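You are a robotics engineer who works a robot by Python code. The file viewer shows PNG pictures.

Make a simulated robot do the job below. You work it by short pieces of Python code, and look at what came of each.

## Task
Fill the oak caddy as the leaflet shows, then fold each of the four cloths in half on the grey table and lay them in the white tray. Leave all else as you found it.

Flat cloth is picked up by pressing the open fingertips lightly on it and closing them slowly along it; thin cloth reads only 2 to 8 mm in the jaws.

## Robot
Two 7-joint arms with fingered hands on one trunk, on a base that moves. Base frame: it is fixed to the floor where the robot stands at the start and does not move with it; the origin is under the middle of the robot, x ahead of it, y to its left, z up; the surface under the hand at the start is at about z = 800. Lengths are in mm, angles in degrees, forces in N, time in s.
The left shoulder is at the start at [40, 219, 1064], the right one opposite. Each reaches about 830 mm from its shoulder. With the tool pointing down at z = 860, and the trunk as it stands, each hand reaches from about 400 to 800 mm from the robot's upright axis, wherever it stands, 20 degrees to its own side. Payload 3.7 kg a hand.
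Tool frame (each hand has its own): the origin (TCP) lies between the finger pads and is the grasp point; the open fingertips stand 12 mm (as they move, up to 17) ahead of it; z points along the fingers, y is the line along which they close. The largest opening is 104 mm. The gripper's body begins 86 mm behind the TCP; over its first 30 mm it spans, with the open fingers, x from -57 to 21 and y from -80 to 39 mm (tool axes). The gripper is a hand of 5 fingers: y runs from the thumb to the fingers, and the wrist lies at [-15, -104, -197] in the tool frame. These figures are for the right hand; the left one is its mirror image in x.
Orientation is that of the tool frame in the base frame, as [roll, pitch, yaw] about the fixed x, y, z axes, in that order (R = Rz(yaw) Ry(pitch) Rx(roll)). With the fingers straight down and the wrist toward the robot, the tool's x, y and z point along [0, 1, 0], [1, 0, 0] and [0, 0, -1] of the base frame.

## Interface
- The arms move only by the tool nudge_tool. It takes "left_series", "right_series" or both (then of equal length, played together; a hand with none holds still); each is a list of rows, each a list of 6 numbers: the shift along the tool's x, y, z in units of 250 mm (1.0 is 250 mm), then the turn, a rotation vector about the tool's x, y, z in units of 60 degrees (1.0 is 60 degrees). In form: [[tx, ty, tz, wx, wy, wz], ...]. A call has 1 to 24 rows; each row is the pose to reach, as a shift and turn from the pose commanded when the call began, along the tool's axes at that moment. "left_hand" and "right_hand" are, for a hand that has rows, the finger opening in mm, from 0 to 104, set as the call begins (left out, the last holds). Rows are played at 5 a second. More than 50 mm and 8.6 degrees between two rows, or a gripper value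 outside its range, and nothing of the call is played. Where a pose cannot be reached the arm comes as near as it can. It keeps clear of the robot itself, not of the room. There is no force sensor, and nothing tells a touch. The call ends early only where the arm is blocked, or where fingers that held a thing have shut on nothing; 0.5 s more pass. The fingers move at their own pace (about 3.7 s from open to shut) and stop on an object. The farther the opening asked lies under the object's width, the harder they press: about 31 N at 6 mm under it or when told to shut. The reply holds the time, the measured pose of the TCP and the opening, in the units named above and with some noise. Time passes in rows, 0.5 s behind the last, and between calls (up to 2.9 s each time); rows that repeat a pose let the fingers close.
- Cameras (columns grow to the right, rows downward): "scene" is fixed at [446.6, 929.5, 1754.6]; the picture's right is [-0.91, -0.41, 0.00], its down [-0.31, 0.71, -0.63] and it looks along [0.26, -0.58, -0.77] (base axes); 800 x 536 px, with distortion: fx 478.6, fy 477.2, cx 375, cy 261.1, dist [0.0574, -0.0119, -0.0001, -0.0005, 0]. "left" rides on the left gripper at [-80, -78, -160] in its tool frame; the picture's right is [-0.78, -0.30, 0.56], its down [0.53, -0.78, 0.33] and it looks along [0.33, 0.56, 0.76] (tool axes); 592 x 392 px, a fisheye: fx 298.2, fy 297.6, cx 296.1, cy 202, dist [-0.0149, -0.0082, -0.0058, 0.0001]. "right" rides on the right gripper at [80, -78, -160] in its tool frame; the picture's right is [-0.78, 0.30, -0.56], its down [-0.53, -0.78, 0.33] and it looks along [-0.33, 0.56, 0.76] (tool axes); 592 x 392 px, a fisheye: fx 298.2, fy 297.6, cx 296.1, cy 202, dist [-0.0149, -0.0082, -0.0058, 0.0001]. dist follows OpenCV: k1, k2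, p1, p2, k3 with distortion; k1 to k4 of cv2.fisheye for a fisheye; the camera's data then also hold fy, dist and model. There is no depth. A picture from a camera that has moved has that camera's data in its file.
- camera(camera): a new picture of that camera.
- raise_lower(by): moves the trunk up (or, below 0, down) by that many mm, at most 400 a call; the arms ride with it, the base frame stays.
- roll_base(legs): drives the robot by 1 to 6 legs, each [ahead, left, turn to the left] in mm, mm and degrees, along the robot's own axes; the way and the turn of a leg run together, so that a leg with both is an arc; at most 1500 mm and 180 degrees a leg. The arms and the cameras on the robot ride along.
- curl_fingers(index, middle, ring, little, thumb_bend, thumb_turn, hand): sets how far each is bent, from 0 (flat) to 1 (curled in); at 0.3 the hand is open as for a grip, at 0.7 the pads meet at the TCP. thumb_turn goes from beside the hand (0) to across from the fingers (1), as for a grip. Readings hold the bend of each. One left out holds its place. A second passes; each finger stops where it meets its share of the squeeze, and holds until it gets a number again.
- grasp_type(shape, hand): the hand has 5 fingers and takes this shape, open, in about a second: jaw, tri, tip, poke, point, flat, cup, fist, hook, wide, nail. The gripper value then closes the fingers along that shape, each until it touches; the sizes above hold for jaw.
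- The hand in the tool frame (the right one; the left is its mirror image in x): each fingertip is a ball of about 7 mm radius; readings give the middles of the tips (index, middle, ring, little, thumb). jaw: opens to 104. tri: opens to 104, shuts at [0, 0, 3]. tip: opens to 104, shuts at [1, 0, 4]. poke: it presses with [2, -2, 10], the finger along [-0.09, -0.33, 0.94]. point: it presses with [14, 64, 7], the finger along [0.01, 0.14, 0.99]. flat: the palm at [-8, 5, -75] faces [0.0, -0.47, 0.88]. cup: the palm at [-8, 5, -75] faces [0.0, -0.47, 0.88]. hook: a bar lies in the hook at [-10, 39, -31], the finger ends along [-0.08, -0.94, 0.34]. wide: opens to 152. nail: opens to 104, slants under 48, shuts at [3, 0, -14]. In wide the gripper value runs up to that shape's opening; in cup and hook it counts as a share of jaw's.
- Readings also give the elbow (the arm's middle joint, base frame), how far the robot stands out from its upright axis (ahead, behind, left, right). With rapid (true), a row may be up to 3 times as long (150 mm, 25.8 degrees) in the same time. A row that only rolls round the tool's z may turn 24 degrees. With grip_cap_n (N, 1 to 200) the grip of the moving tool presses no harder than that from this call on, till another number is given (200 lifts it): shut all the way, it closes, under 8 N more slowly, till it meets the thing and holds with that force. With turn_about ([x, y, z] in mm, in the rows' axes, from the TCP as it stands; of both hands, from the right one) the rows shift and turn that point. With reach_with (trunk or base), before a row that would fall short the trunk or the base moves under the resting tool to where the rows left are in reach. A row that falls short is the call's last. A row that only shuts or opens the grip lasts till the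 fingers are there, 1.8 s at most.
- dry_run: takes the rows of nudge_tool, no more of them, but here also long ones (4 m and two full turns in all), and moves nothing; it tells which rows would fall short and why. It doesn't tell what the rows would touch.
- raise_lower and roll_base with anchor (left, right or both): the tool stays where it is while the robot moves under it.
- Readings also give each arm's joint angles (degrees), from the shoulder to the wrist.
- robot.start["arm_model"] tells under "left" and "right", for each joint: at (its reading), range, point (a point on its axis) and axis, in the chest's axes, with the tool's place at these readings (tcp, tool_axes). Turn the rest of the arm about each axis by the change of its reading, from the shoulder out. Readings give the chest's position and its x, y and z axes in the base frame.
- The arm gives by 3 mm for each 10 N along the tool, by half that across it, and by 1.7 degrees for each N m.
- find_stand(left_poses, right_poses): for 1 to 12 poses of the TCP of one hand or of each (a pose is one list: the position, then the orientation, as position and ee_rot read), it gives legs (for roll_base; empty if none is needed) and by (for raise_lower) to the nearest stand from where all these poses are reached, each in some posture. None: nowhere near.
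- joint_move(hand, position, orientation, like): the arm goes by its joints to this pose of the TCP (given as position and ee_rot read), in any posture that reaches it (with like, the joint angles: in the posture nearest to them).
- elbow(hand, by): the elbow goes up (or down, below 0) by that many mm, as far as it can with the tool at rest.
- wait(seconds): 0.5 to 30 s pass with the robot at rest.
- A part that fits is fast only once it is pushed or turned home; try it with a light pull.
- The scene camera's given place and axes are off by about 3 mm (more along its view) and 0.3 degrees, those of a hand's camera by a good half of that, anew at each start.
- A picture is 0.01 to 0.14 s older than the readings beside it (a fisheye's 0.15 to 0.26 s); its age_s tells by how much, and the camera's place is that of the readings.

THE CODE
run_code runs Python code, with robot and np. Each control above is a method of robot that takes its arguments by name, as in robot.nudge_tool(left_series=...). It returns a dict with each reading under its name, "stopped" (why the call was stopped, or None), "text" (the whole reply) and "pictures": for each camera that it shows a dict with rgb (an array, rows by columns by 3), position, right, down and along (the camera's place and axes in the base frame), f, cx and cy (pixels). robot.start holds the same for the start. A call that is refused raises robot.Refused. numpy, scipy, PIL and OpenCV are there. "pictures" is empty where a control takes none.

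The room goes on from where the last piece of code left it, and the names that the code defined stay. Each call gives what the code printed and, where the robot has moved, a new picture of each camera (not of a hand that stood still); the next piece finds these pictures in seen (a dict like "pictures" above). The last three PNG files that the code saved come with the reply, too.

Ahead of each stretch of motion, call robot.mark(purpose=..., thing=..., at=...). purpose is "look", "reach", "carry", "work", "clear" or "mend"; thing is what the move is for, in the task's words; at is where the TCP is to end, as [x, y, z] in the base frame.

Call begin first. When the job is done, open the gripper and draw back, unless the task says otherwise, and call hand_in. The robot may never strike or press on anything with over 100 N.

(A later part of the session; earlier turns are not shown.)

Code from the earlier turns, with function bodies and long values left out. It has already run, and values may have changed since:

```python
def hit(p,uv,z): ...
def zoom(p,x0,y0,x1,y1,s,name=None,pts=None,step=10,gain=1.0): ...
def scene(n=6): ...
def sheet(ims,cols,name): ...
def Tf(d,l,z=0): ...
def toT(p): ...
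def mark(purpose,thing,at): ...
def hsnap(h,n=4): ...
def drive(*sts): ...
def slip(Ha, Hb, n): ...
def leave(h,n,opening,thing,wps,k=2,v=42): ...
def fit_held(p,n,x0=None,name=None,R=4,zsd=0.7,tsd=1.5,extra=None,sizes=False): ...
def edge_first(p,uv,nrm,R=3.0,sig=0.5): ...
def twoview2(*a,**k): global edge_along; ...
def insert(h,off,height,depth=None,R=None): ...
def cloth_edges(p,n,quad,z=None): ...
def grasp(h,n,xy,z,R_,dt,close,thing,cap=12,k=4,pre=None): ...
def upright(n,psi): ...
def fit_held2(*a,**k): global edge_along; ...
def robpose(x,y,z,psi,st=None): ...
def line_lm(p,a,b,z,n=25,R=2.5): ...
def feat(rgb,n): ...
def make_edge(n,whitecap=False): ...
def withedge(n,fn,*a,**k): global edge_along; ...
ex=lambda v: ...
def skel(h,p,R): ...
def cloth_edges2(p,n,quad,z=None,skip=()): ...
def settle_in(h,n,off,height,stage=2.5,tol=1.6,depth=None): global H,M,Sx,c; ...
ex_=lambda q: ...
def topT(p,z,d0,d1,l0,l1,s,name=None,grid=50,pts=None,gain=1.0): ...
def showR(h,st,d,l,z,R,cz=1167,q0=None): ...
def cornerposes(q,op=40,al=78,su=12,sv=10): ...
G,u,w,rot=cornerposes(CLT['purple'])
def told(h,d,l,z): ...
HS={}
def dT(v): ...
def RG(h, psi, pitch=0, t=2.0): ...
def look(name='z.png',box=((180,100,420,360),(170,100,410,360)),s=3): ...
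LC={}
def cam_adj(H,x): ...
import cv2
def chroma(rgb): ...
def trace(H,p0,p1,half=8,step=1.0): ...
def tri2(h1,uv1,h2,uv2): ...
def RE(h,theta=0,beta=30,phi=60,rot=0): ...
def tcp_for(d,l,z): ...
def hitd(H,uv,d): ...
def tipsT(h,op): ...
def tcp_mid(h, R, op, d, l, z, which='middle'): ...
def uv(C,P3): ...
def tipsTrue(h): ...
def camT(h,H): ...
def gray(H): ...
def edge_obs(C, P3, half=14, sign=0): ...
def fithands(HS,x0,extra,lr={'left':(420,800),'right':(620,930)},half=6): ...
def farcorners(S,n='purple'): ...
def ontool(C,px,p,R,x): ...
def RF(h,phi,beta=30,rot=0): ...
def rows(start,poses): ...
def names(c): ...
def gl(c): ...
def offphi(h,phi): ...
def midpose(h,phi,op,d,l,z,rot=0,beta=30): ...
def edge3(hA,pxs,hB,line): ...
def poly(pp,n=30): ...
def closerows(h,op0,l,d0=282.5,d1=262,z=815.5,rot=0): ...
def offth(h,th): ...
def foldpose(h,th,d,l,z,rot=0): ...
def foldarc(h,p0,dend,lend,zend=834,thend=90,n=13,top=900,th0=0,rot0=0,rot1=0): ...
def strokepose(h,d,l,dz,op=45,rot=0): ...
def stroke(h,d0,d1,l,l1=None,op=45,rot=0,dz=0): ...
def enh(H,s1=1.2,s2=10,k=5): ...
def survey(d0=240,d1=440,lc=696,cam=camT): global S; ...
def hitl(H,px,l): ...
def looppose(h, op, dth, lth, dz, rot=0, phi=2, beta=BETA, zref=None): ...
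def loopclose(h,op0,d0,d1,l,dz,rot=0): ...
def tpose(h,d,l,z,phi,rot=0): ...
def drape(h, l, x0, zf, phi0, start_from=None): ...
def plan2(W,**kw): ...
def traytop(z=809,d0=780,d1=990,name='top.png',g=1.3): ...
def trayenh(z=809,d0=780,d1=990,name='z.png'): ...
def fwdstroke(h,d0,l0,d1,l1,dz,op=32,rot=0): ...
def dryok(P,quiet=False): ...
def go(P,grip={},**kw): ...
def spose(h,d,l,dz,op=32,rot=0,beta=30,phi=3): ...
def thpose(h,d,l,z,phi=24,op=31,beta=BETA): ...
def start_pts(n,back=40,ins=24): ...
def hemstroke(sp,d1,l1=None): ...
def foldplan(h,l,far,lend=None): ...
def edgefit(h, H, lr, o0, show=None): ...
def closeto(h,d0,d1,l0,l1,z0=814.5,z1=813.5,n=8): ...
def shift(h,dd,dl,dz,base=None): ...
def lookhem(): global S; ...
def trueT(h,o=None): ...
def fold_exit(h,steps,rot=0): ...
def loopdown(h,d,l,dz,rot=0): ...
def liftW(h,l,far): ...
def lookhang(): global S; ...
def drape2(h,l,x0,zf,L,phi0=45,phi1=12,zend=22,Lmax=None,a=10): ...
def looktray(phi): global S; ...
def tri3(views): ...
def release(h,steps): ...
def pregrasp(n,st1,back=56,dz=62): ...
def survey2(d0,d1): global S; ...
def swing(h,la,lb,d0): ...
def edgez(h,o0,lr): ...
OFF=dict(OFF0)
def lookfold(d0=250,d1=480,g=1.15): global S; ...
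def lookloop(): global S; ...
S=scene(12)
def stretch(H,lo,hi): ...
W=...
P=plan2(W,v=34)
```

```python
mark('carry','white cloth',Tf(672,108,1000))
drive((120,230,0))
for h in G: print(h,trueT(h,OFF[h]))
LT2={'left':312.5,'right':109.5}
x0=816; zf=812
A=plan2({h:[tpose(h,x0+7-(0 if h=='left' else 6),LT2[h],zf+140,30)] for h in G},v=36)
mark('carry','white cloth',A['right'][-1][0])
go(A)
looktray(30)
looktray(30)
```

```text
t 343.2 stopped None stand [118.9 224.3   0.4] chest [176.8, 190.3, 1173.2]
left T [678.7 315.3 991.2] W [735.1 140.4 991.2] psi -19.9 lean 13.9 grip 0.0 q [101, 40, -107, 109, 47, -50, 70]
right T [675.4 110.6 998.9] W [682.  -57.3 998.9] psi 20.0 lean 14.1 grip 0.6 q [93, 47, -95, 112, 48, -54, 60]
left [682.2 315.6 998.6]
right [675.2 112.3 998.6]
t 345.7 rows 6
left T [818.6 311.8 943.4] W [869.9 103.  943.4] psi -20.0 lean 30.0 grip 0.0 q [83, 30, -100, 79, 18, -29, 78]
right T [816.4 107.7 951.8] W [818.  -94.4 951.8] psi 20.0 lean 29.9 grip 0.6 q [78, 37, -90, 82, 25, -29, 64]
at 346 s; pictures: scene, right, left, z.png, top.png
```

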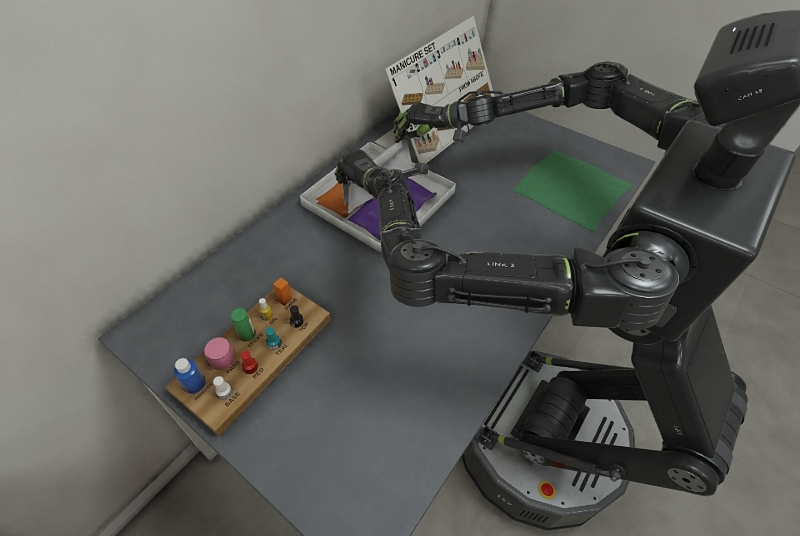

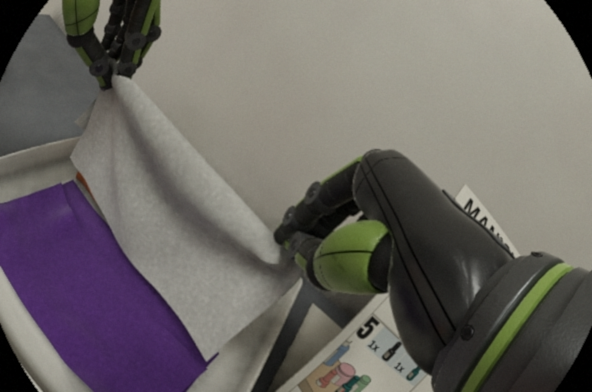

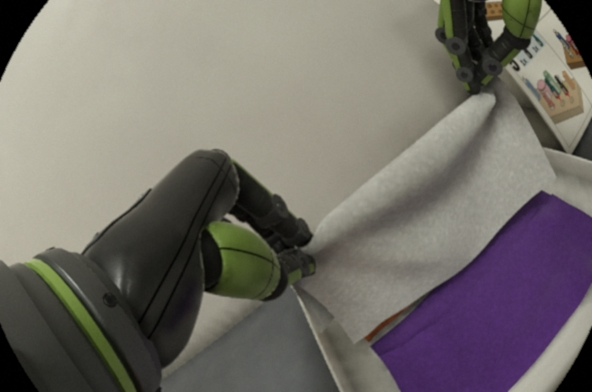

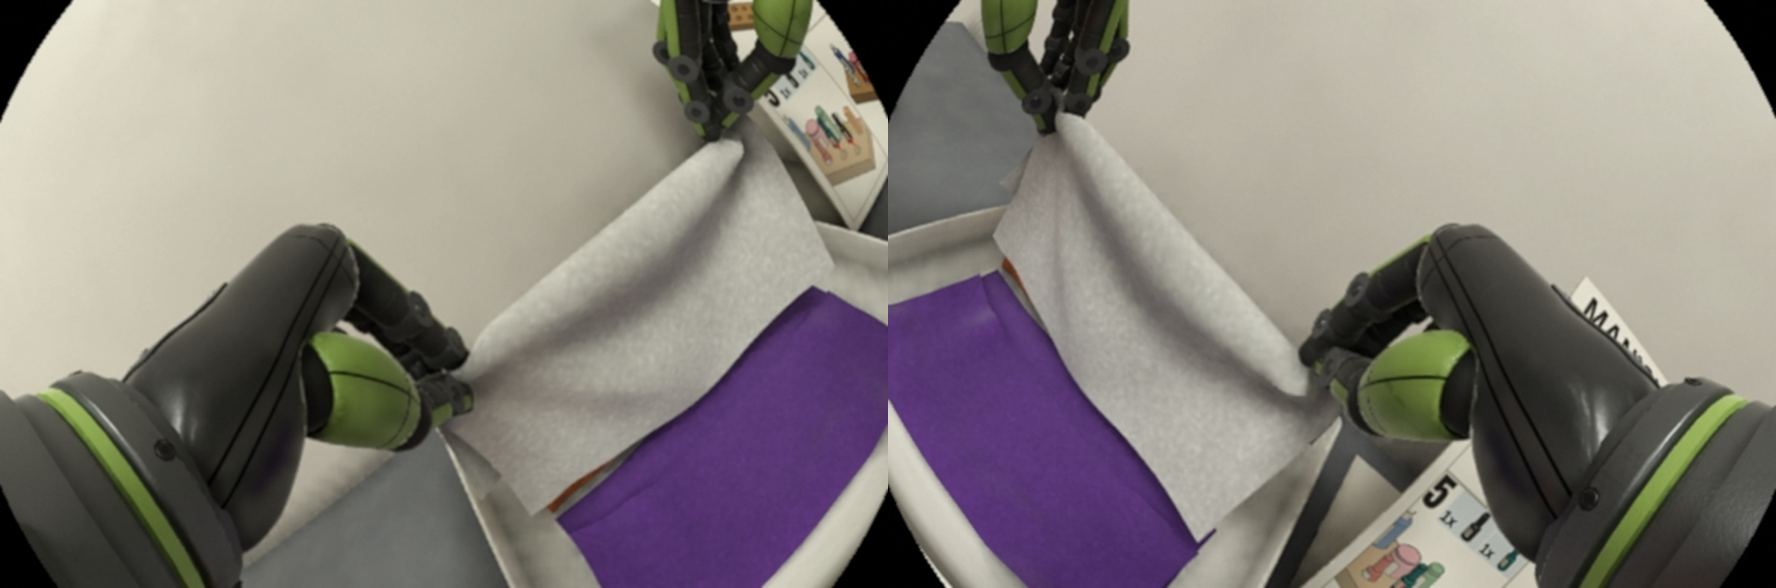

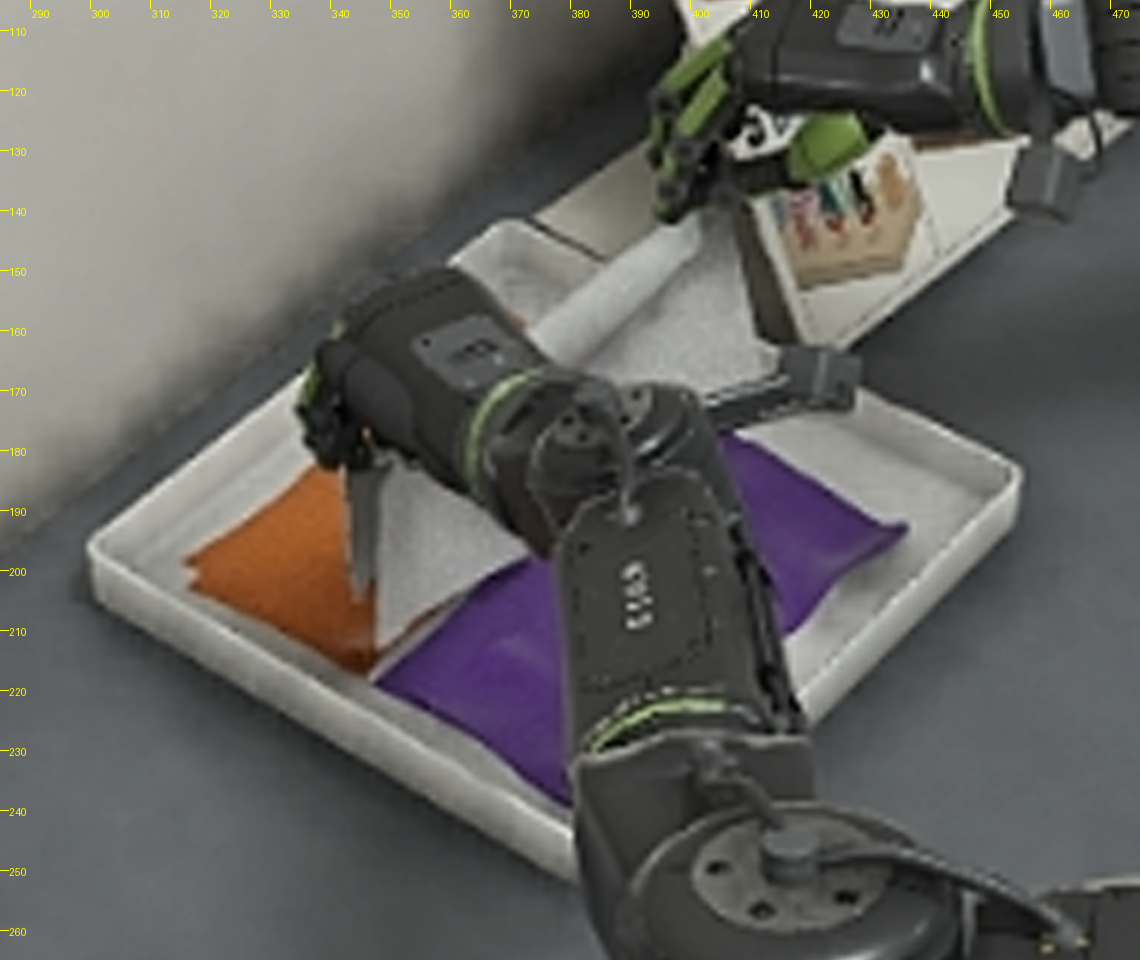

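```python
sheet([zoom(HS['left'],290,270,400,365,6,gain=1.5),zoom(HS['right'],40,80,150,190,5.5,gain=1.5),zoom(HS['left'],470,70,580,200,4.6,gain=1.5),zoom(HS['right'],185,250,320,375,4.8,gain=1.5)],2,'z.png')
print('BL',tri3([(LC['left'],(354,343)),(LC['right'],(71,158)),(S,(347.5,213.5))]))
print('TL',tri3([(LC['left'],(321,333)),(LC['right'],(75,123)),(S,(345,205.5))]))
print('BR',tri2('left',(556,177),'right',(207,361)))
print({h:trueT(h,OFF[h]) for h in G})
```

```text
BL (array([831.3, 337.8, 838.5]), [2.7, 3.1, 4.4])
TL (array([829.2, 347.6, 877.9]), [2.9, 3.2, 4.7])
BR (array([788.2,  95.3, 838.1]), np.float64(1.1))
{'left': array([823. , 312.5, 952. ]), 'right': array([817. , 109.5, 952. ])}
at 346 s; pictures: z.png
```

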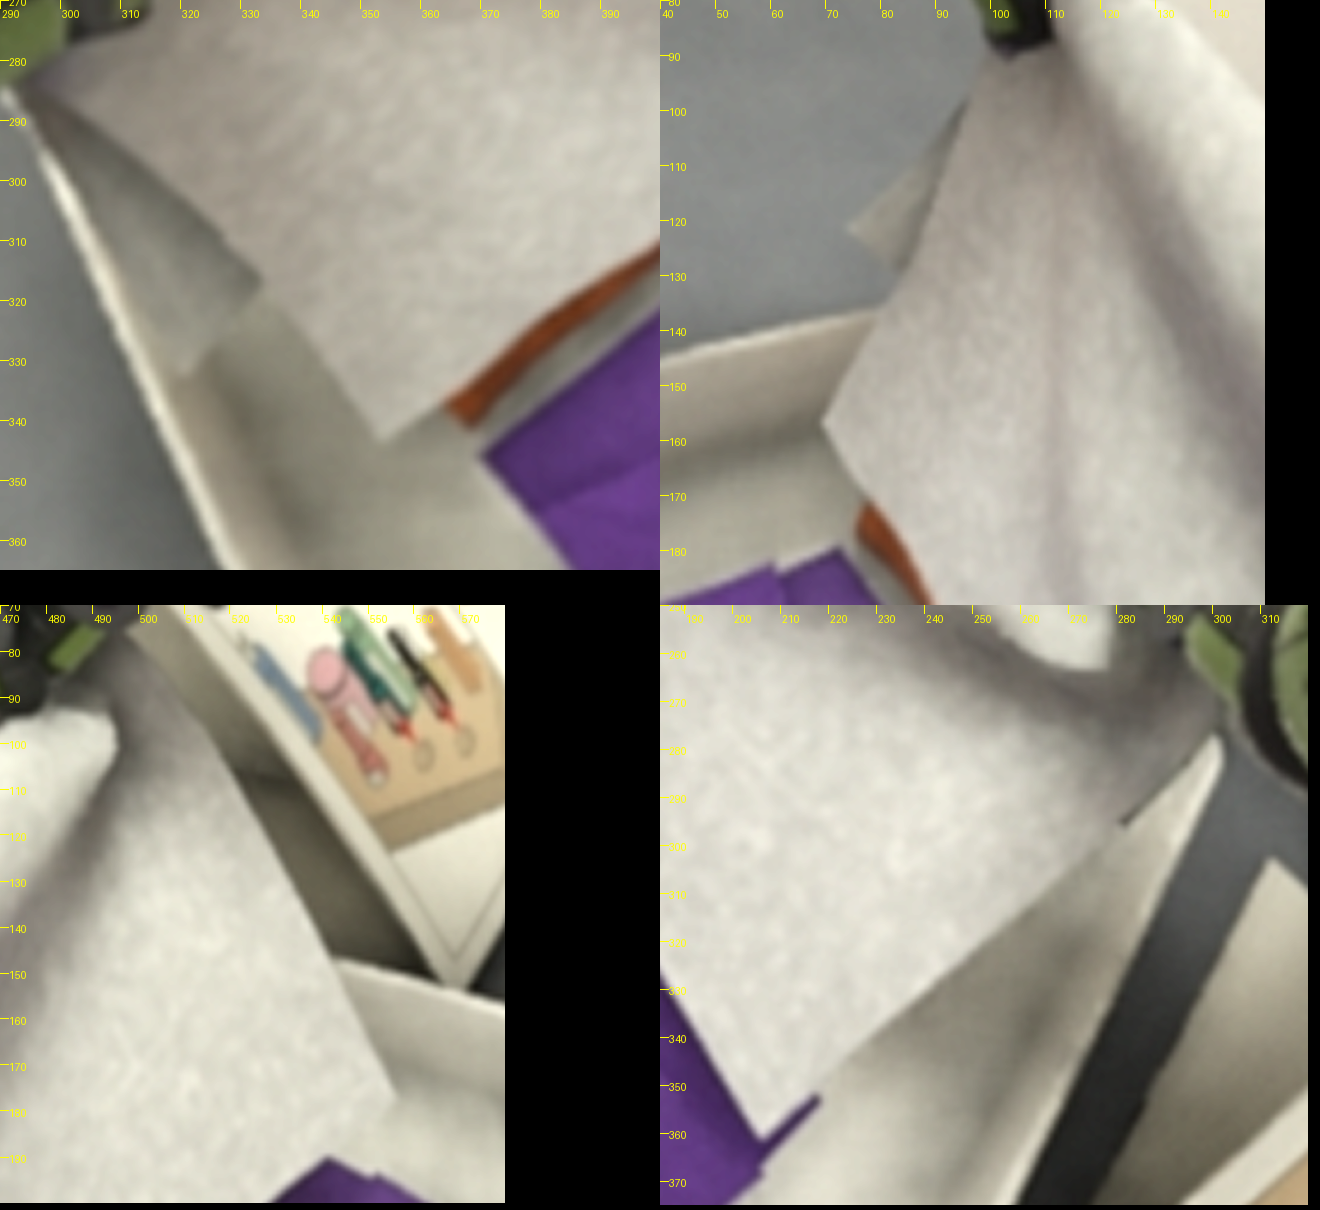

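```python
def hitd(H,px,d):
    o=toT(H['position']); q=toT(hit(H,px,700)); t=(d-o[0])/(q[0]-o[0]); return np.round(o+t*(q-o),1)
print(toT(LC['right']['position']))
for d in (800,815,830,845): print(hitd(LC['right'],(281.5,296),d),hitd(LC['right'],(299,275),d))
for h in G: hsnap(h,1); HS[h]=hsnap(h,12); LC[h]=camT(h,HS[h])
S=scene(12)
sheet([zoom(HS['right'],250,230,330,320,8,gain=1.8),zoom(HS['left'],450,55,540,145,8,gain=1.8),zoom(S,370,125,430,185,12,gain=1.3),zoom(stretch(HS['right'],50,170),200,200,340,370,4.2)],2,'z.png')
```

```text
[ 650.8  134.3 1052.3]
[800.   96.6 936.3] [800.   99.6 957.2]
[815.   92.8 924.7] [815.   96.1 947.7]
[830.  89. 913.] [830.   92.6 938.1]
[845.   85.2 901.4] [845.   89.1 928.5]
at 346 s; pictures: z.png
```

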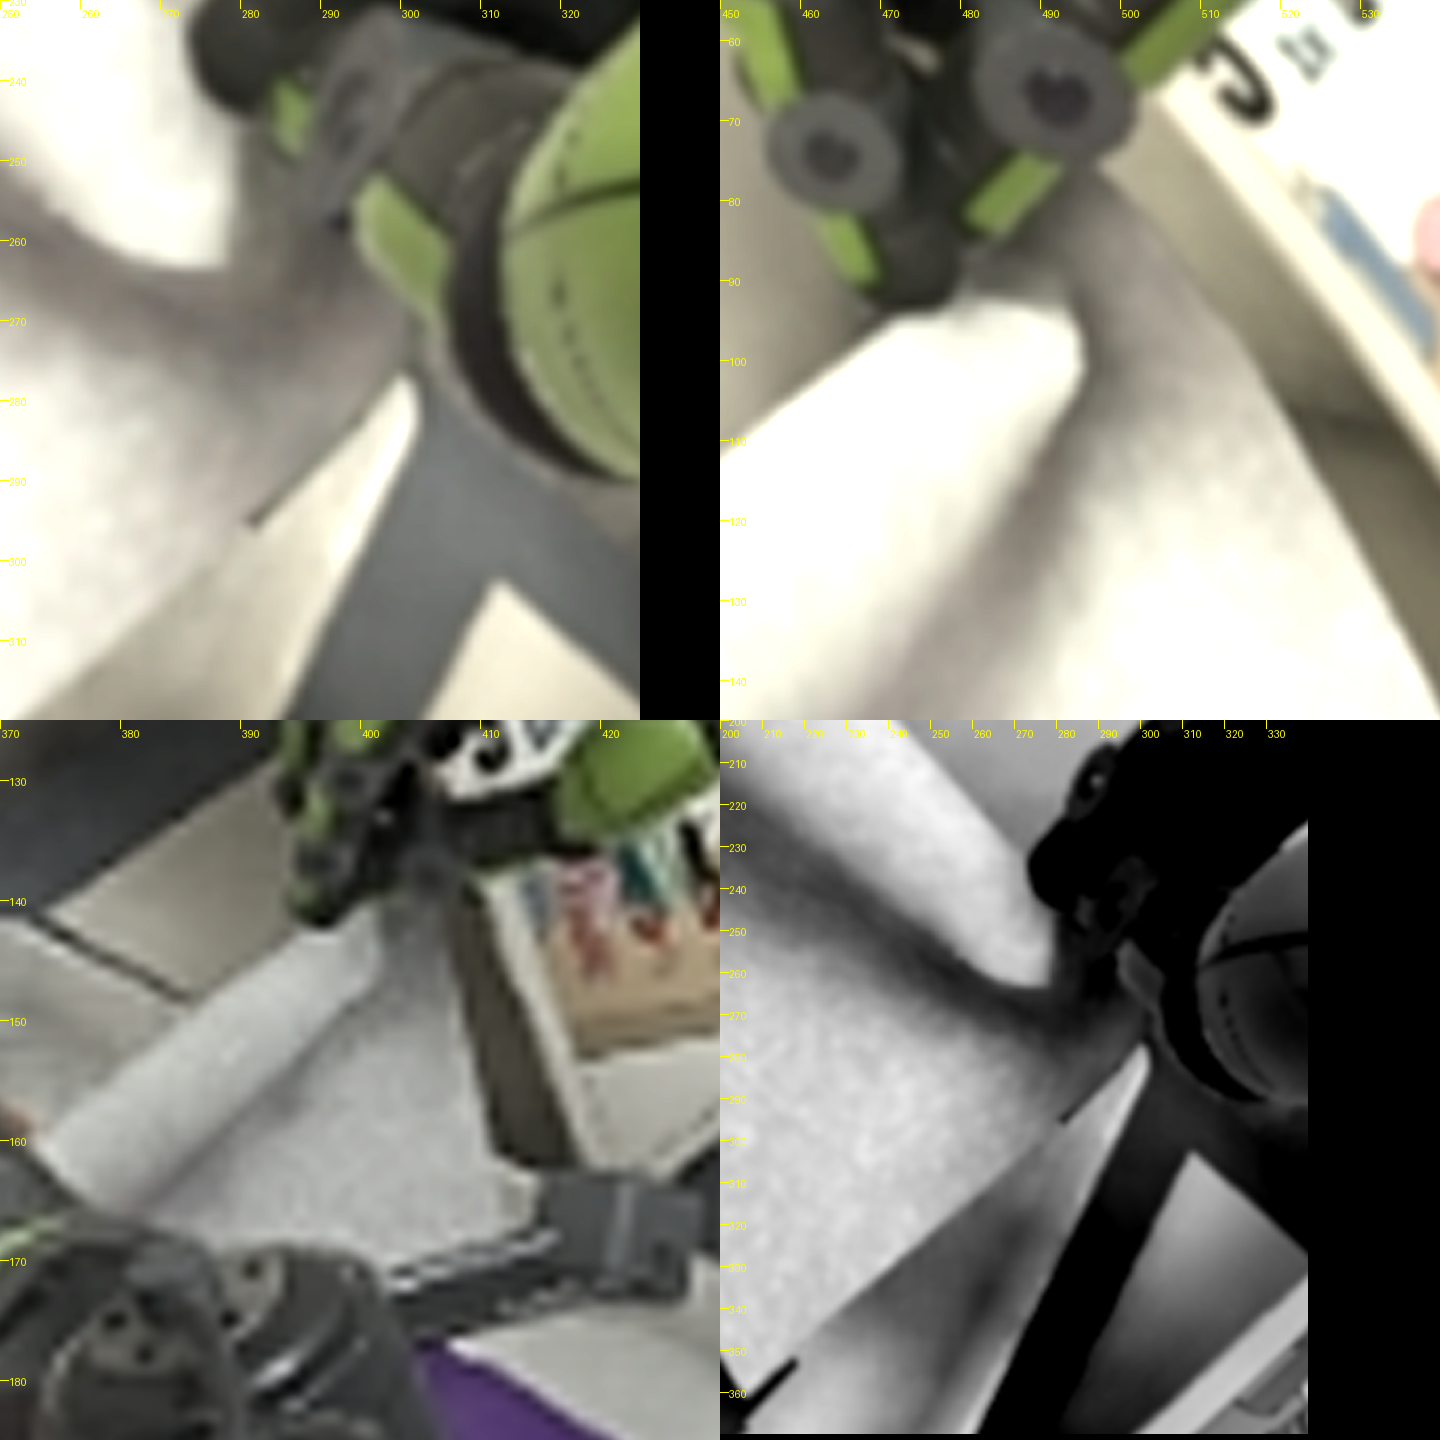

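```python
zf=812
DL=((815,132,30),(810,123,30),(805,112,29),(798,100,27),(795,88,25),(793,77,23),(785,66,21),(768,54,18),(750,42,15),(737,31,13),(730,26,12))
DRt=((836,132,30),(845,121,30),(832,111,29),(813,103,27),(800,92,25),(793,79,23),(784,67,21),(767,54,18),(750,42,15),(737,31,13),(730,26,12))
P={'left':[tpose('left',d,312.5,zf+z,ph) for d,z,ph in DL],
   'right':[tpose('right',d,109.5+max(0,(d-dl[0])**2/400-1),zf+z,ph) for (d,z,ph),dl in zip(DRt,DL)]}
mark('carry','white cloth',P['right'][-1][0])
go(P)
looktray(12)
traytop(814,670,880,'t2.png',g=1.1)
```

```text
t 349.5 rows 11
left T [727.2 312.6 830. ] W [781.4 126.  830. ] psi -20.0 lean 11.9 grip 0.0 q [82, 30, -110, 87, 31, -36, 75]
right T [729.5 108.5 839.1] W [734.  -72.5 839.1] psi 20.1 lean 11.8 grip 0.6 q [76, 38, -98, 89, 35, -37, 61]
at 350 s; pictures: scene, right, left, z.png, top.png, t2.png
```

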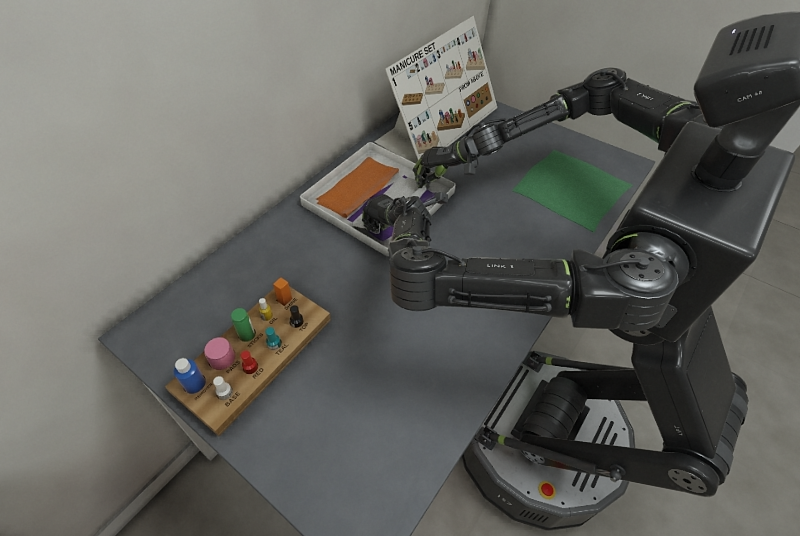

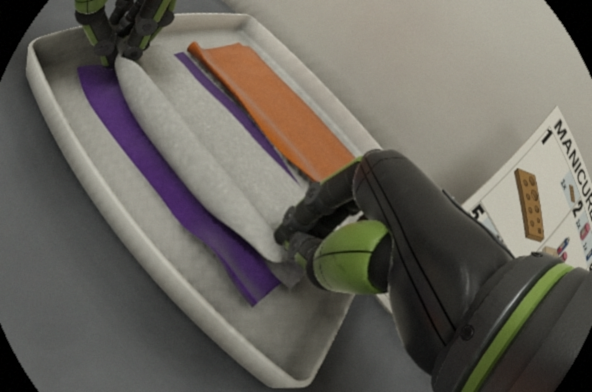

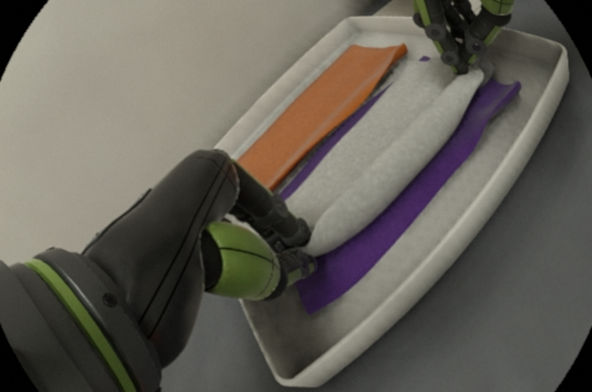

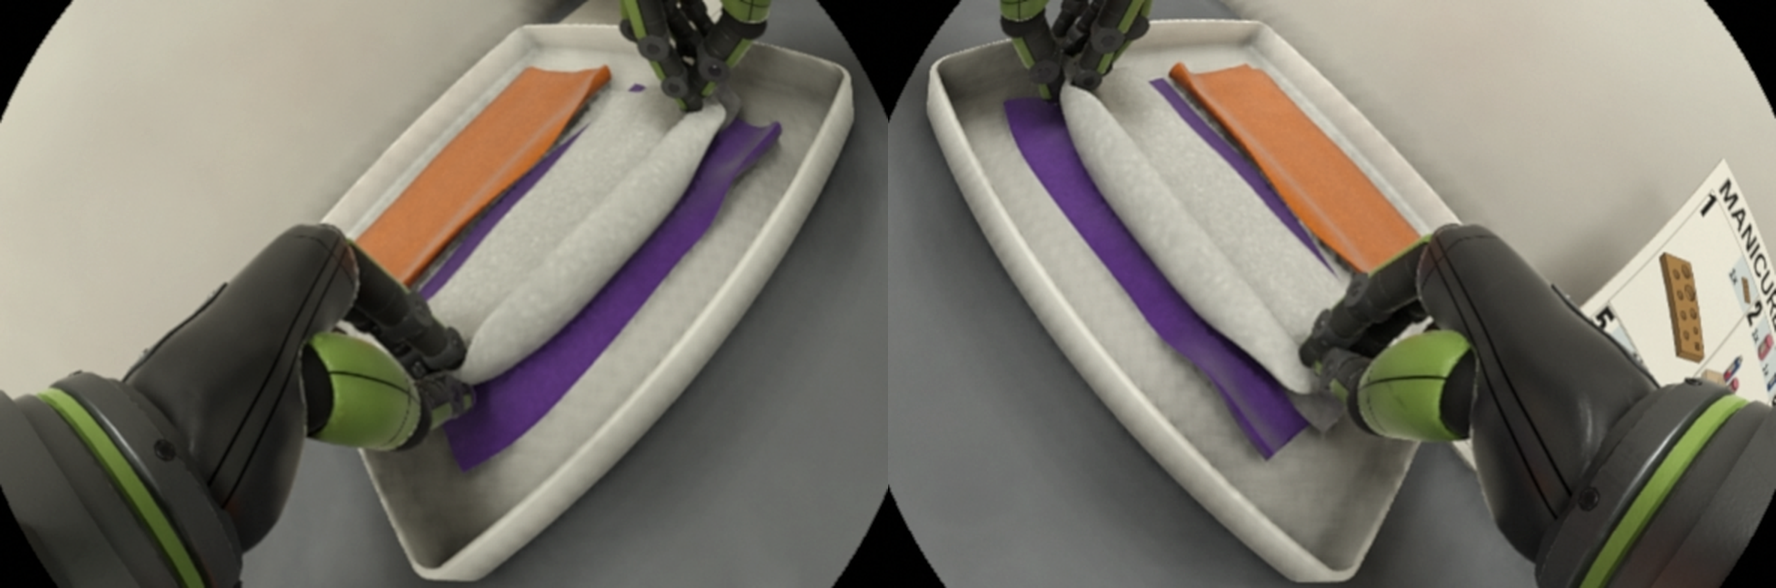

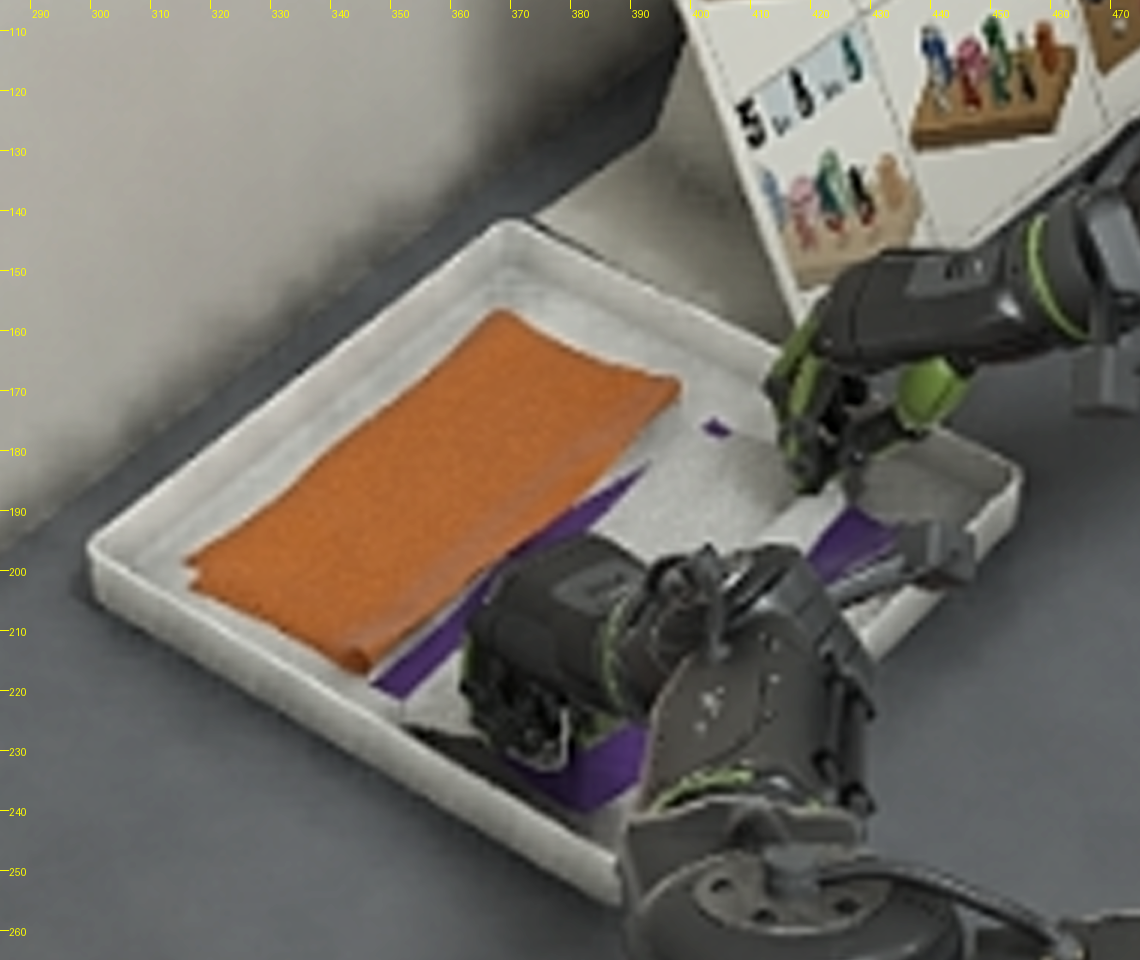

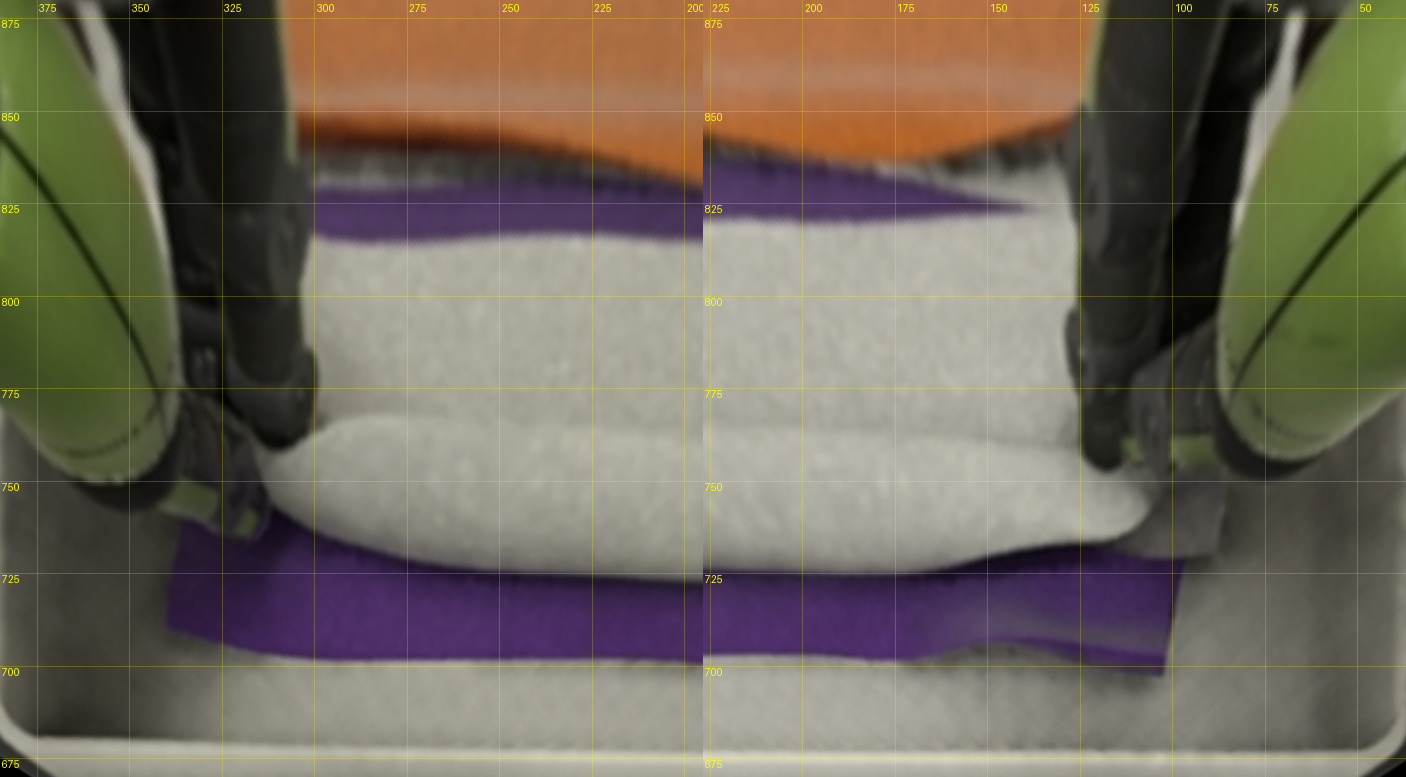

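```python
for h in G: hsnap(h,1); HS[h]=hsnap(h,16); LC[h]=camT(h,HS[h])
S=scene(16)
def stretch(H,lo,hi,s=0.5):
    K=dict(H); g=cv2.GaussianBlur(H['rgb'].astype(np.float32).mean(2),(0,0),s); K['rgb']=np.repeat(np.clip((g-lo)/(hi-lo)*255,0,255)[...,None],3,2).astype(np.uint8); return K
sheet([topT(stretch(LC['left'],90,180),816,700,850,50,370,4,None,grid=25),topT(stretch(LC['right'],90,180),816,700,850,50,370,4,None,grid=25)],1,'z.png')
sheet([zoom(HS['left'],380,35,500,125,6,gain=1.5),zoom(HS['right'],100,25,220,115,6,gain=1.5),zoom(S,385,160,435,200,14,gain=1.2),zoom(S,340,205,390,245,14,gain=1.2)],2,'top.png')
```

```text
at 350 s; pictures: z.png, top.png
```

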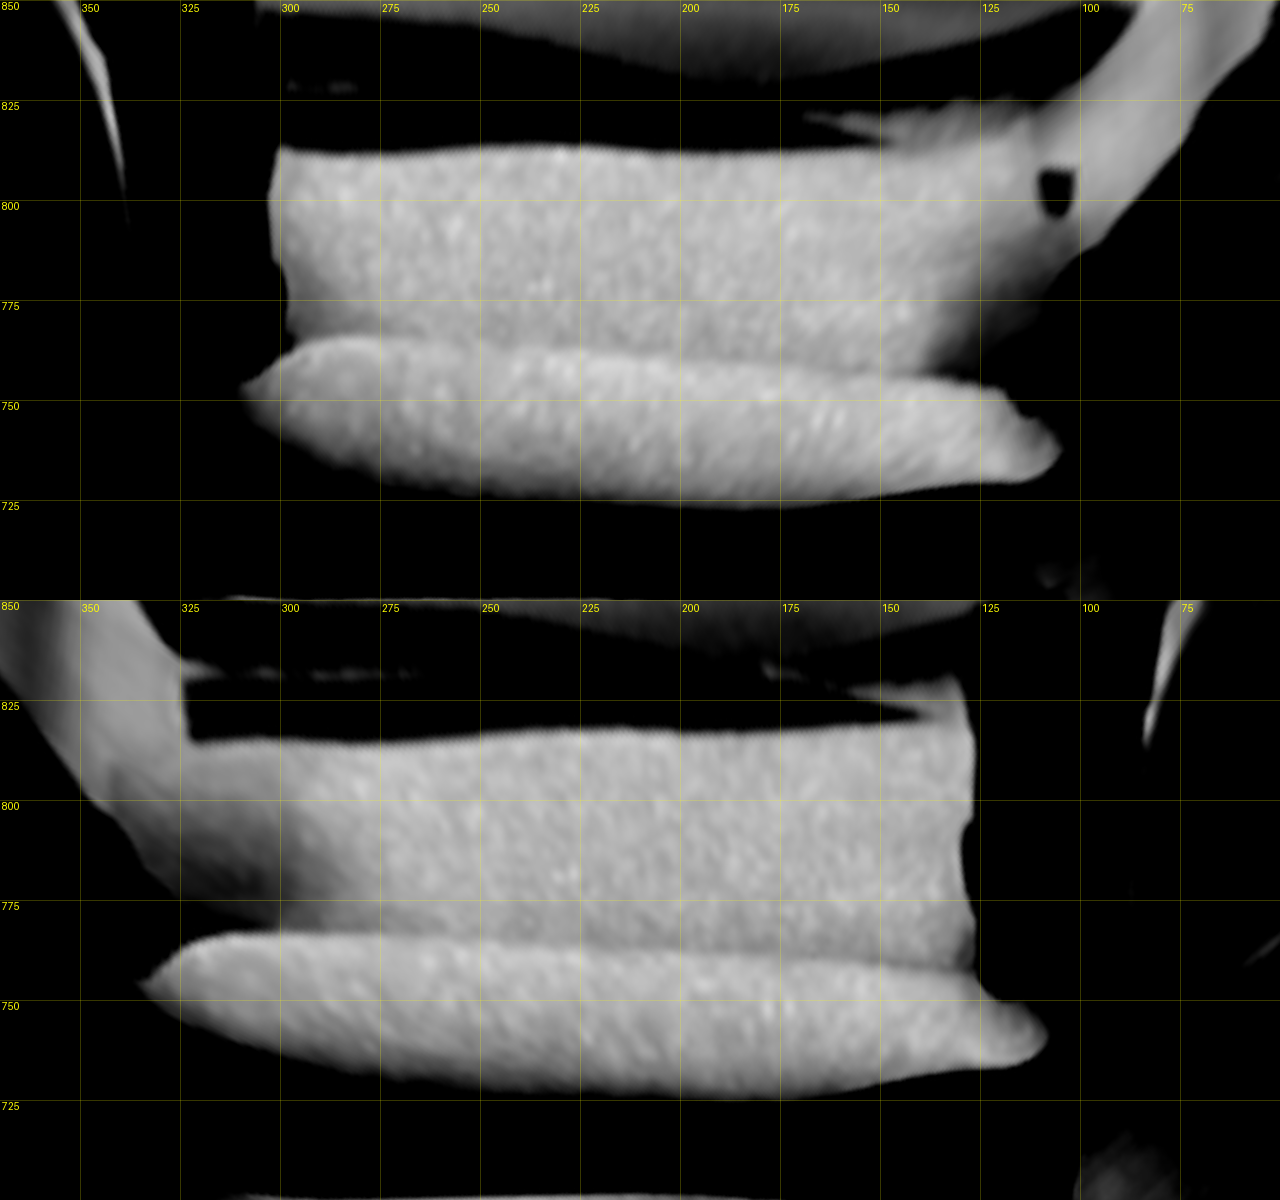

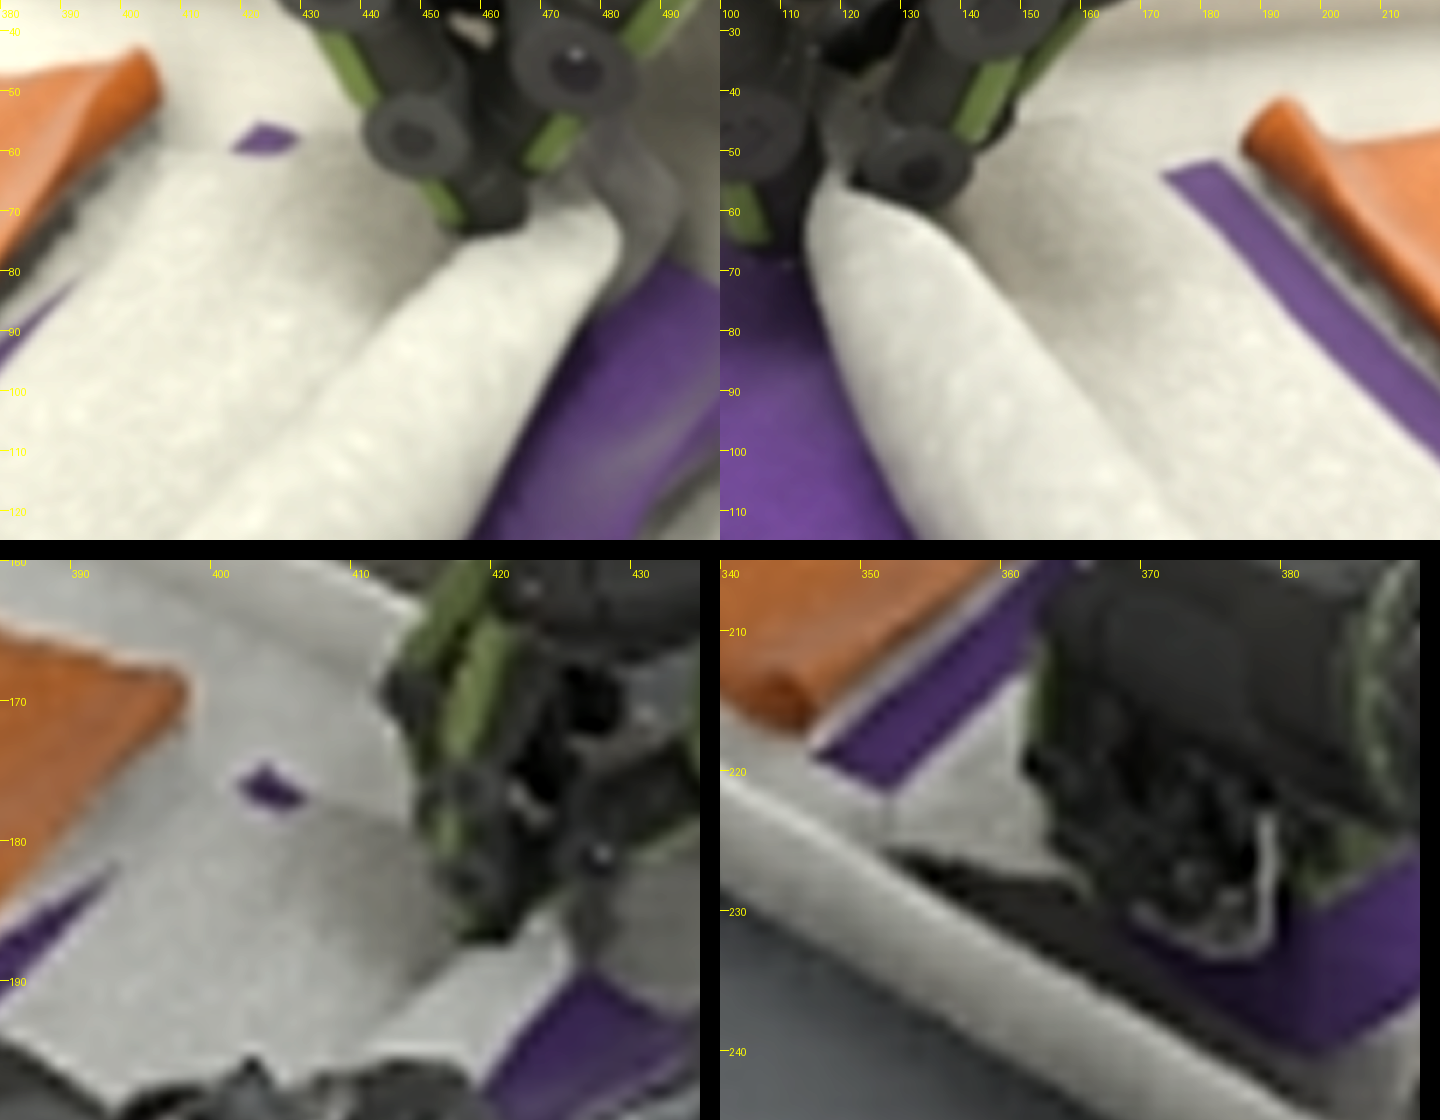

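```python
for px in ((379,223),(379,231),(376,233.5),(370,230),(366,228.5),(352,225.5),(352,221.5)): print(px,hitl(S,px,337),np.round(toT(hit(S,px,813)),1))
print('right end')
for px in ((401.5,176),(407,177),(399,175)): print(px,np.round(toT(hit(S,px,814)),1))
for px in ((407,60),(418.5,60),(430,58),(493,68),(488,78),(480,57)): print(px,np.round(toT(hit(LC['left'],px,814)),1),hitl(LC['left'],px,88))
print(tri2('left',(493,68),'right',(290,288)))
sheet([zoom(HS['right'],255,215,335,310,7.4,gain=2.2),zoom(HS['left'],260,215,340,310,7.4,gain=2.2)],2,'z.png')
```

```text
(379, 223) [721.1 337.  867.7] [752.8 295.3 813. ]
(379, 231) [720.8 337.  837.9] [734.7 318.7 813. ]
(376, 233.5) [730.6 337.  821.6] [735.5 330.8 813. ]
(370, 230) [750.8 337.  821.8] [755.9 330.6 813. ]
(366, 228.5) [764.4 337.  818.6] [767.8 332.9 813. ]
(352, 225.5) [814. 337. 798.] [804.4 347.6 813. ]
(352, 221.5) [813.2 337.  814.3] [814.  336.1 813. ]
right end
(401.5, 176) [817.4 103.  814. ]
(407, 177) [802.   96.7 814. ]
(399, 175) [825.8 104.  814. ]
(407, 60) [823.7 111.  814. ] [854.9  88.  791.1]
(418.5, 60) [809.7 107.8 814. ] [834.5  88.  794.6]
(430, 58) [798.5 101.7 814. ] [814.1  88.  801.1]
(493, 68) [728.3  95.7 814. ] [733.8  88.  807. ]
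(488, 78) [726.6 109.9 814. ] [743.2  88.  792.3]
(480, 57) [747.7  85.  814. ] [745.4  88.  816.6]
(array([736.2,  85.8, 805.7]), np.float64(1.1))
at 350 s; pictures: z.png
```

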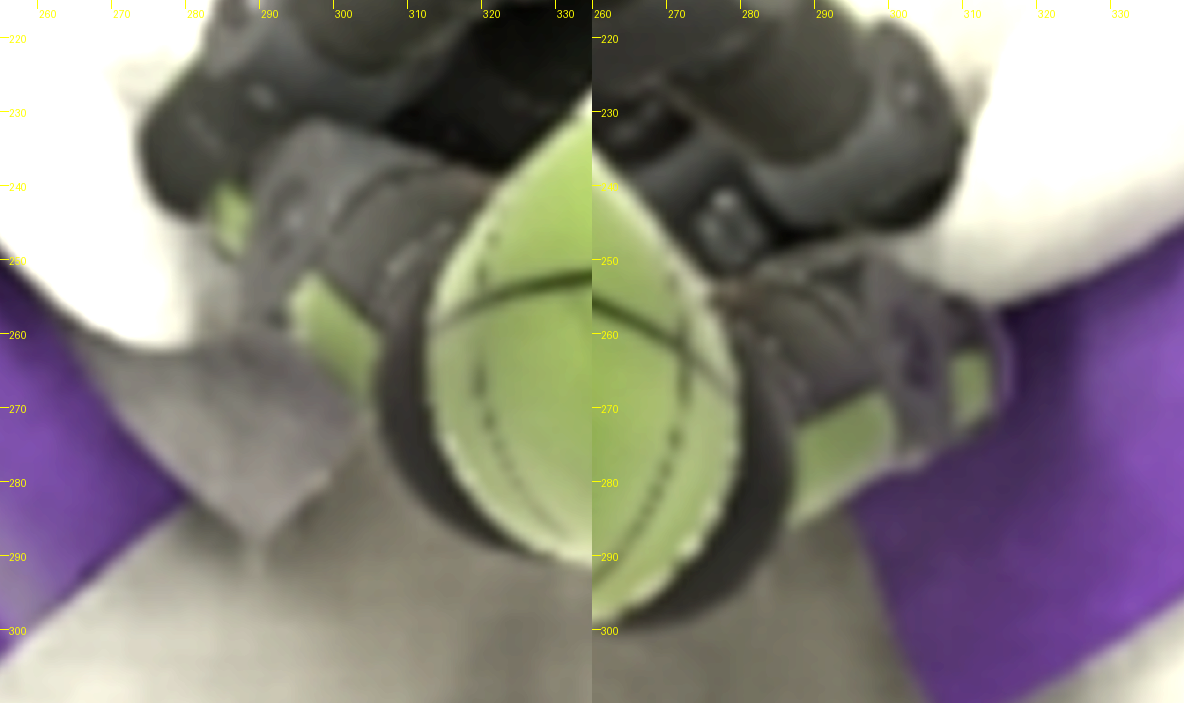

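```python
S_prev=S; L_prev=LC['left']
P={'right':[shift('right',-d,0,0) for d in (3,7,8)]}
mark('carry','white cloth',P['right'][-1][0])
go(P)
for h in G: hsnap(h,1); HS[h]=hsnap(h,10); LC[h]=camT(h,HS[h])
S=scene(12)
sheet([zoom(L_prev,380,35,500,125,6,gain=1.4),zoom(LC['left'],380,35,500,125,6,gain=1.4),zoom(S_prev,385,160,435,200,14,gain=1.2),zoom(S,385,160,435,200,14,gain=1.2)],2,'top.png')
```

```text
t 350.6 rows 3
right T [721.1 108.3 839.4] W [725.8 -70.6 839.4] psi 20.1 lean 11.8 grip 0.6 q [75, 39, -98, 91, 33, -39, 62]
at 351 s; pictures: scene, right, top.png
```

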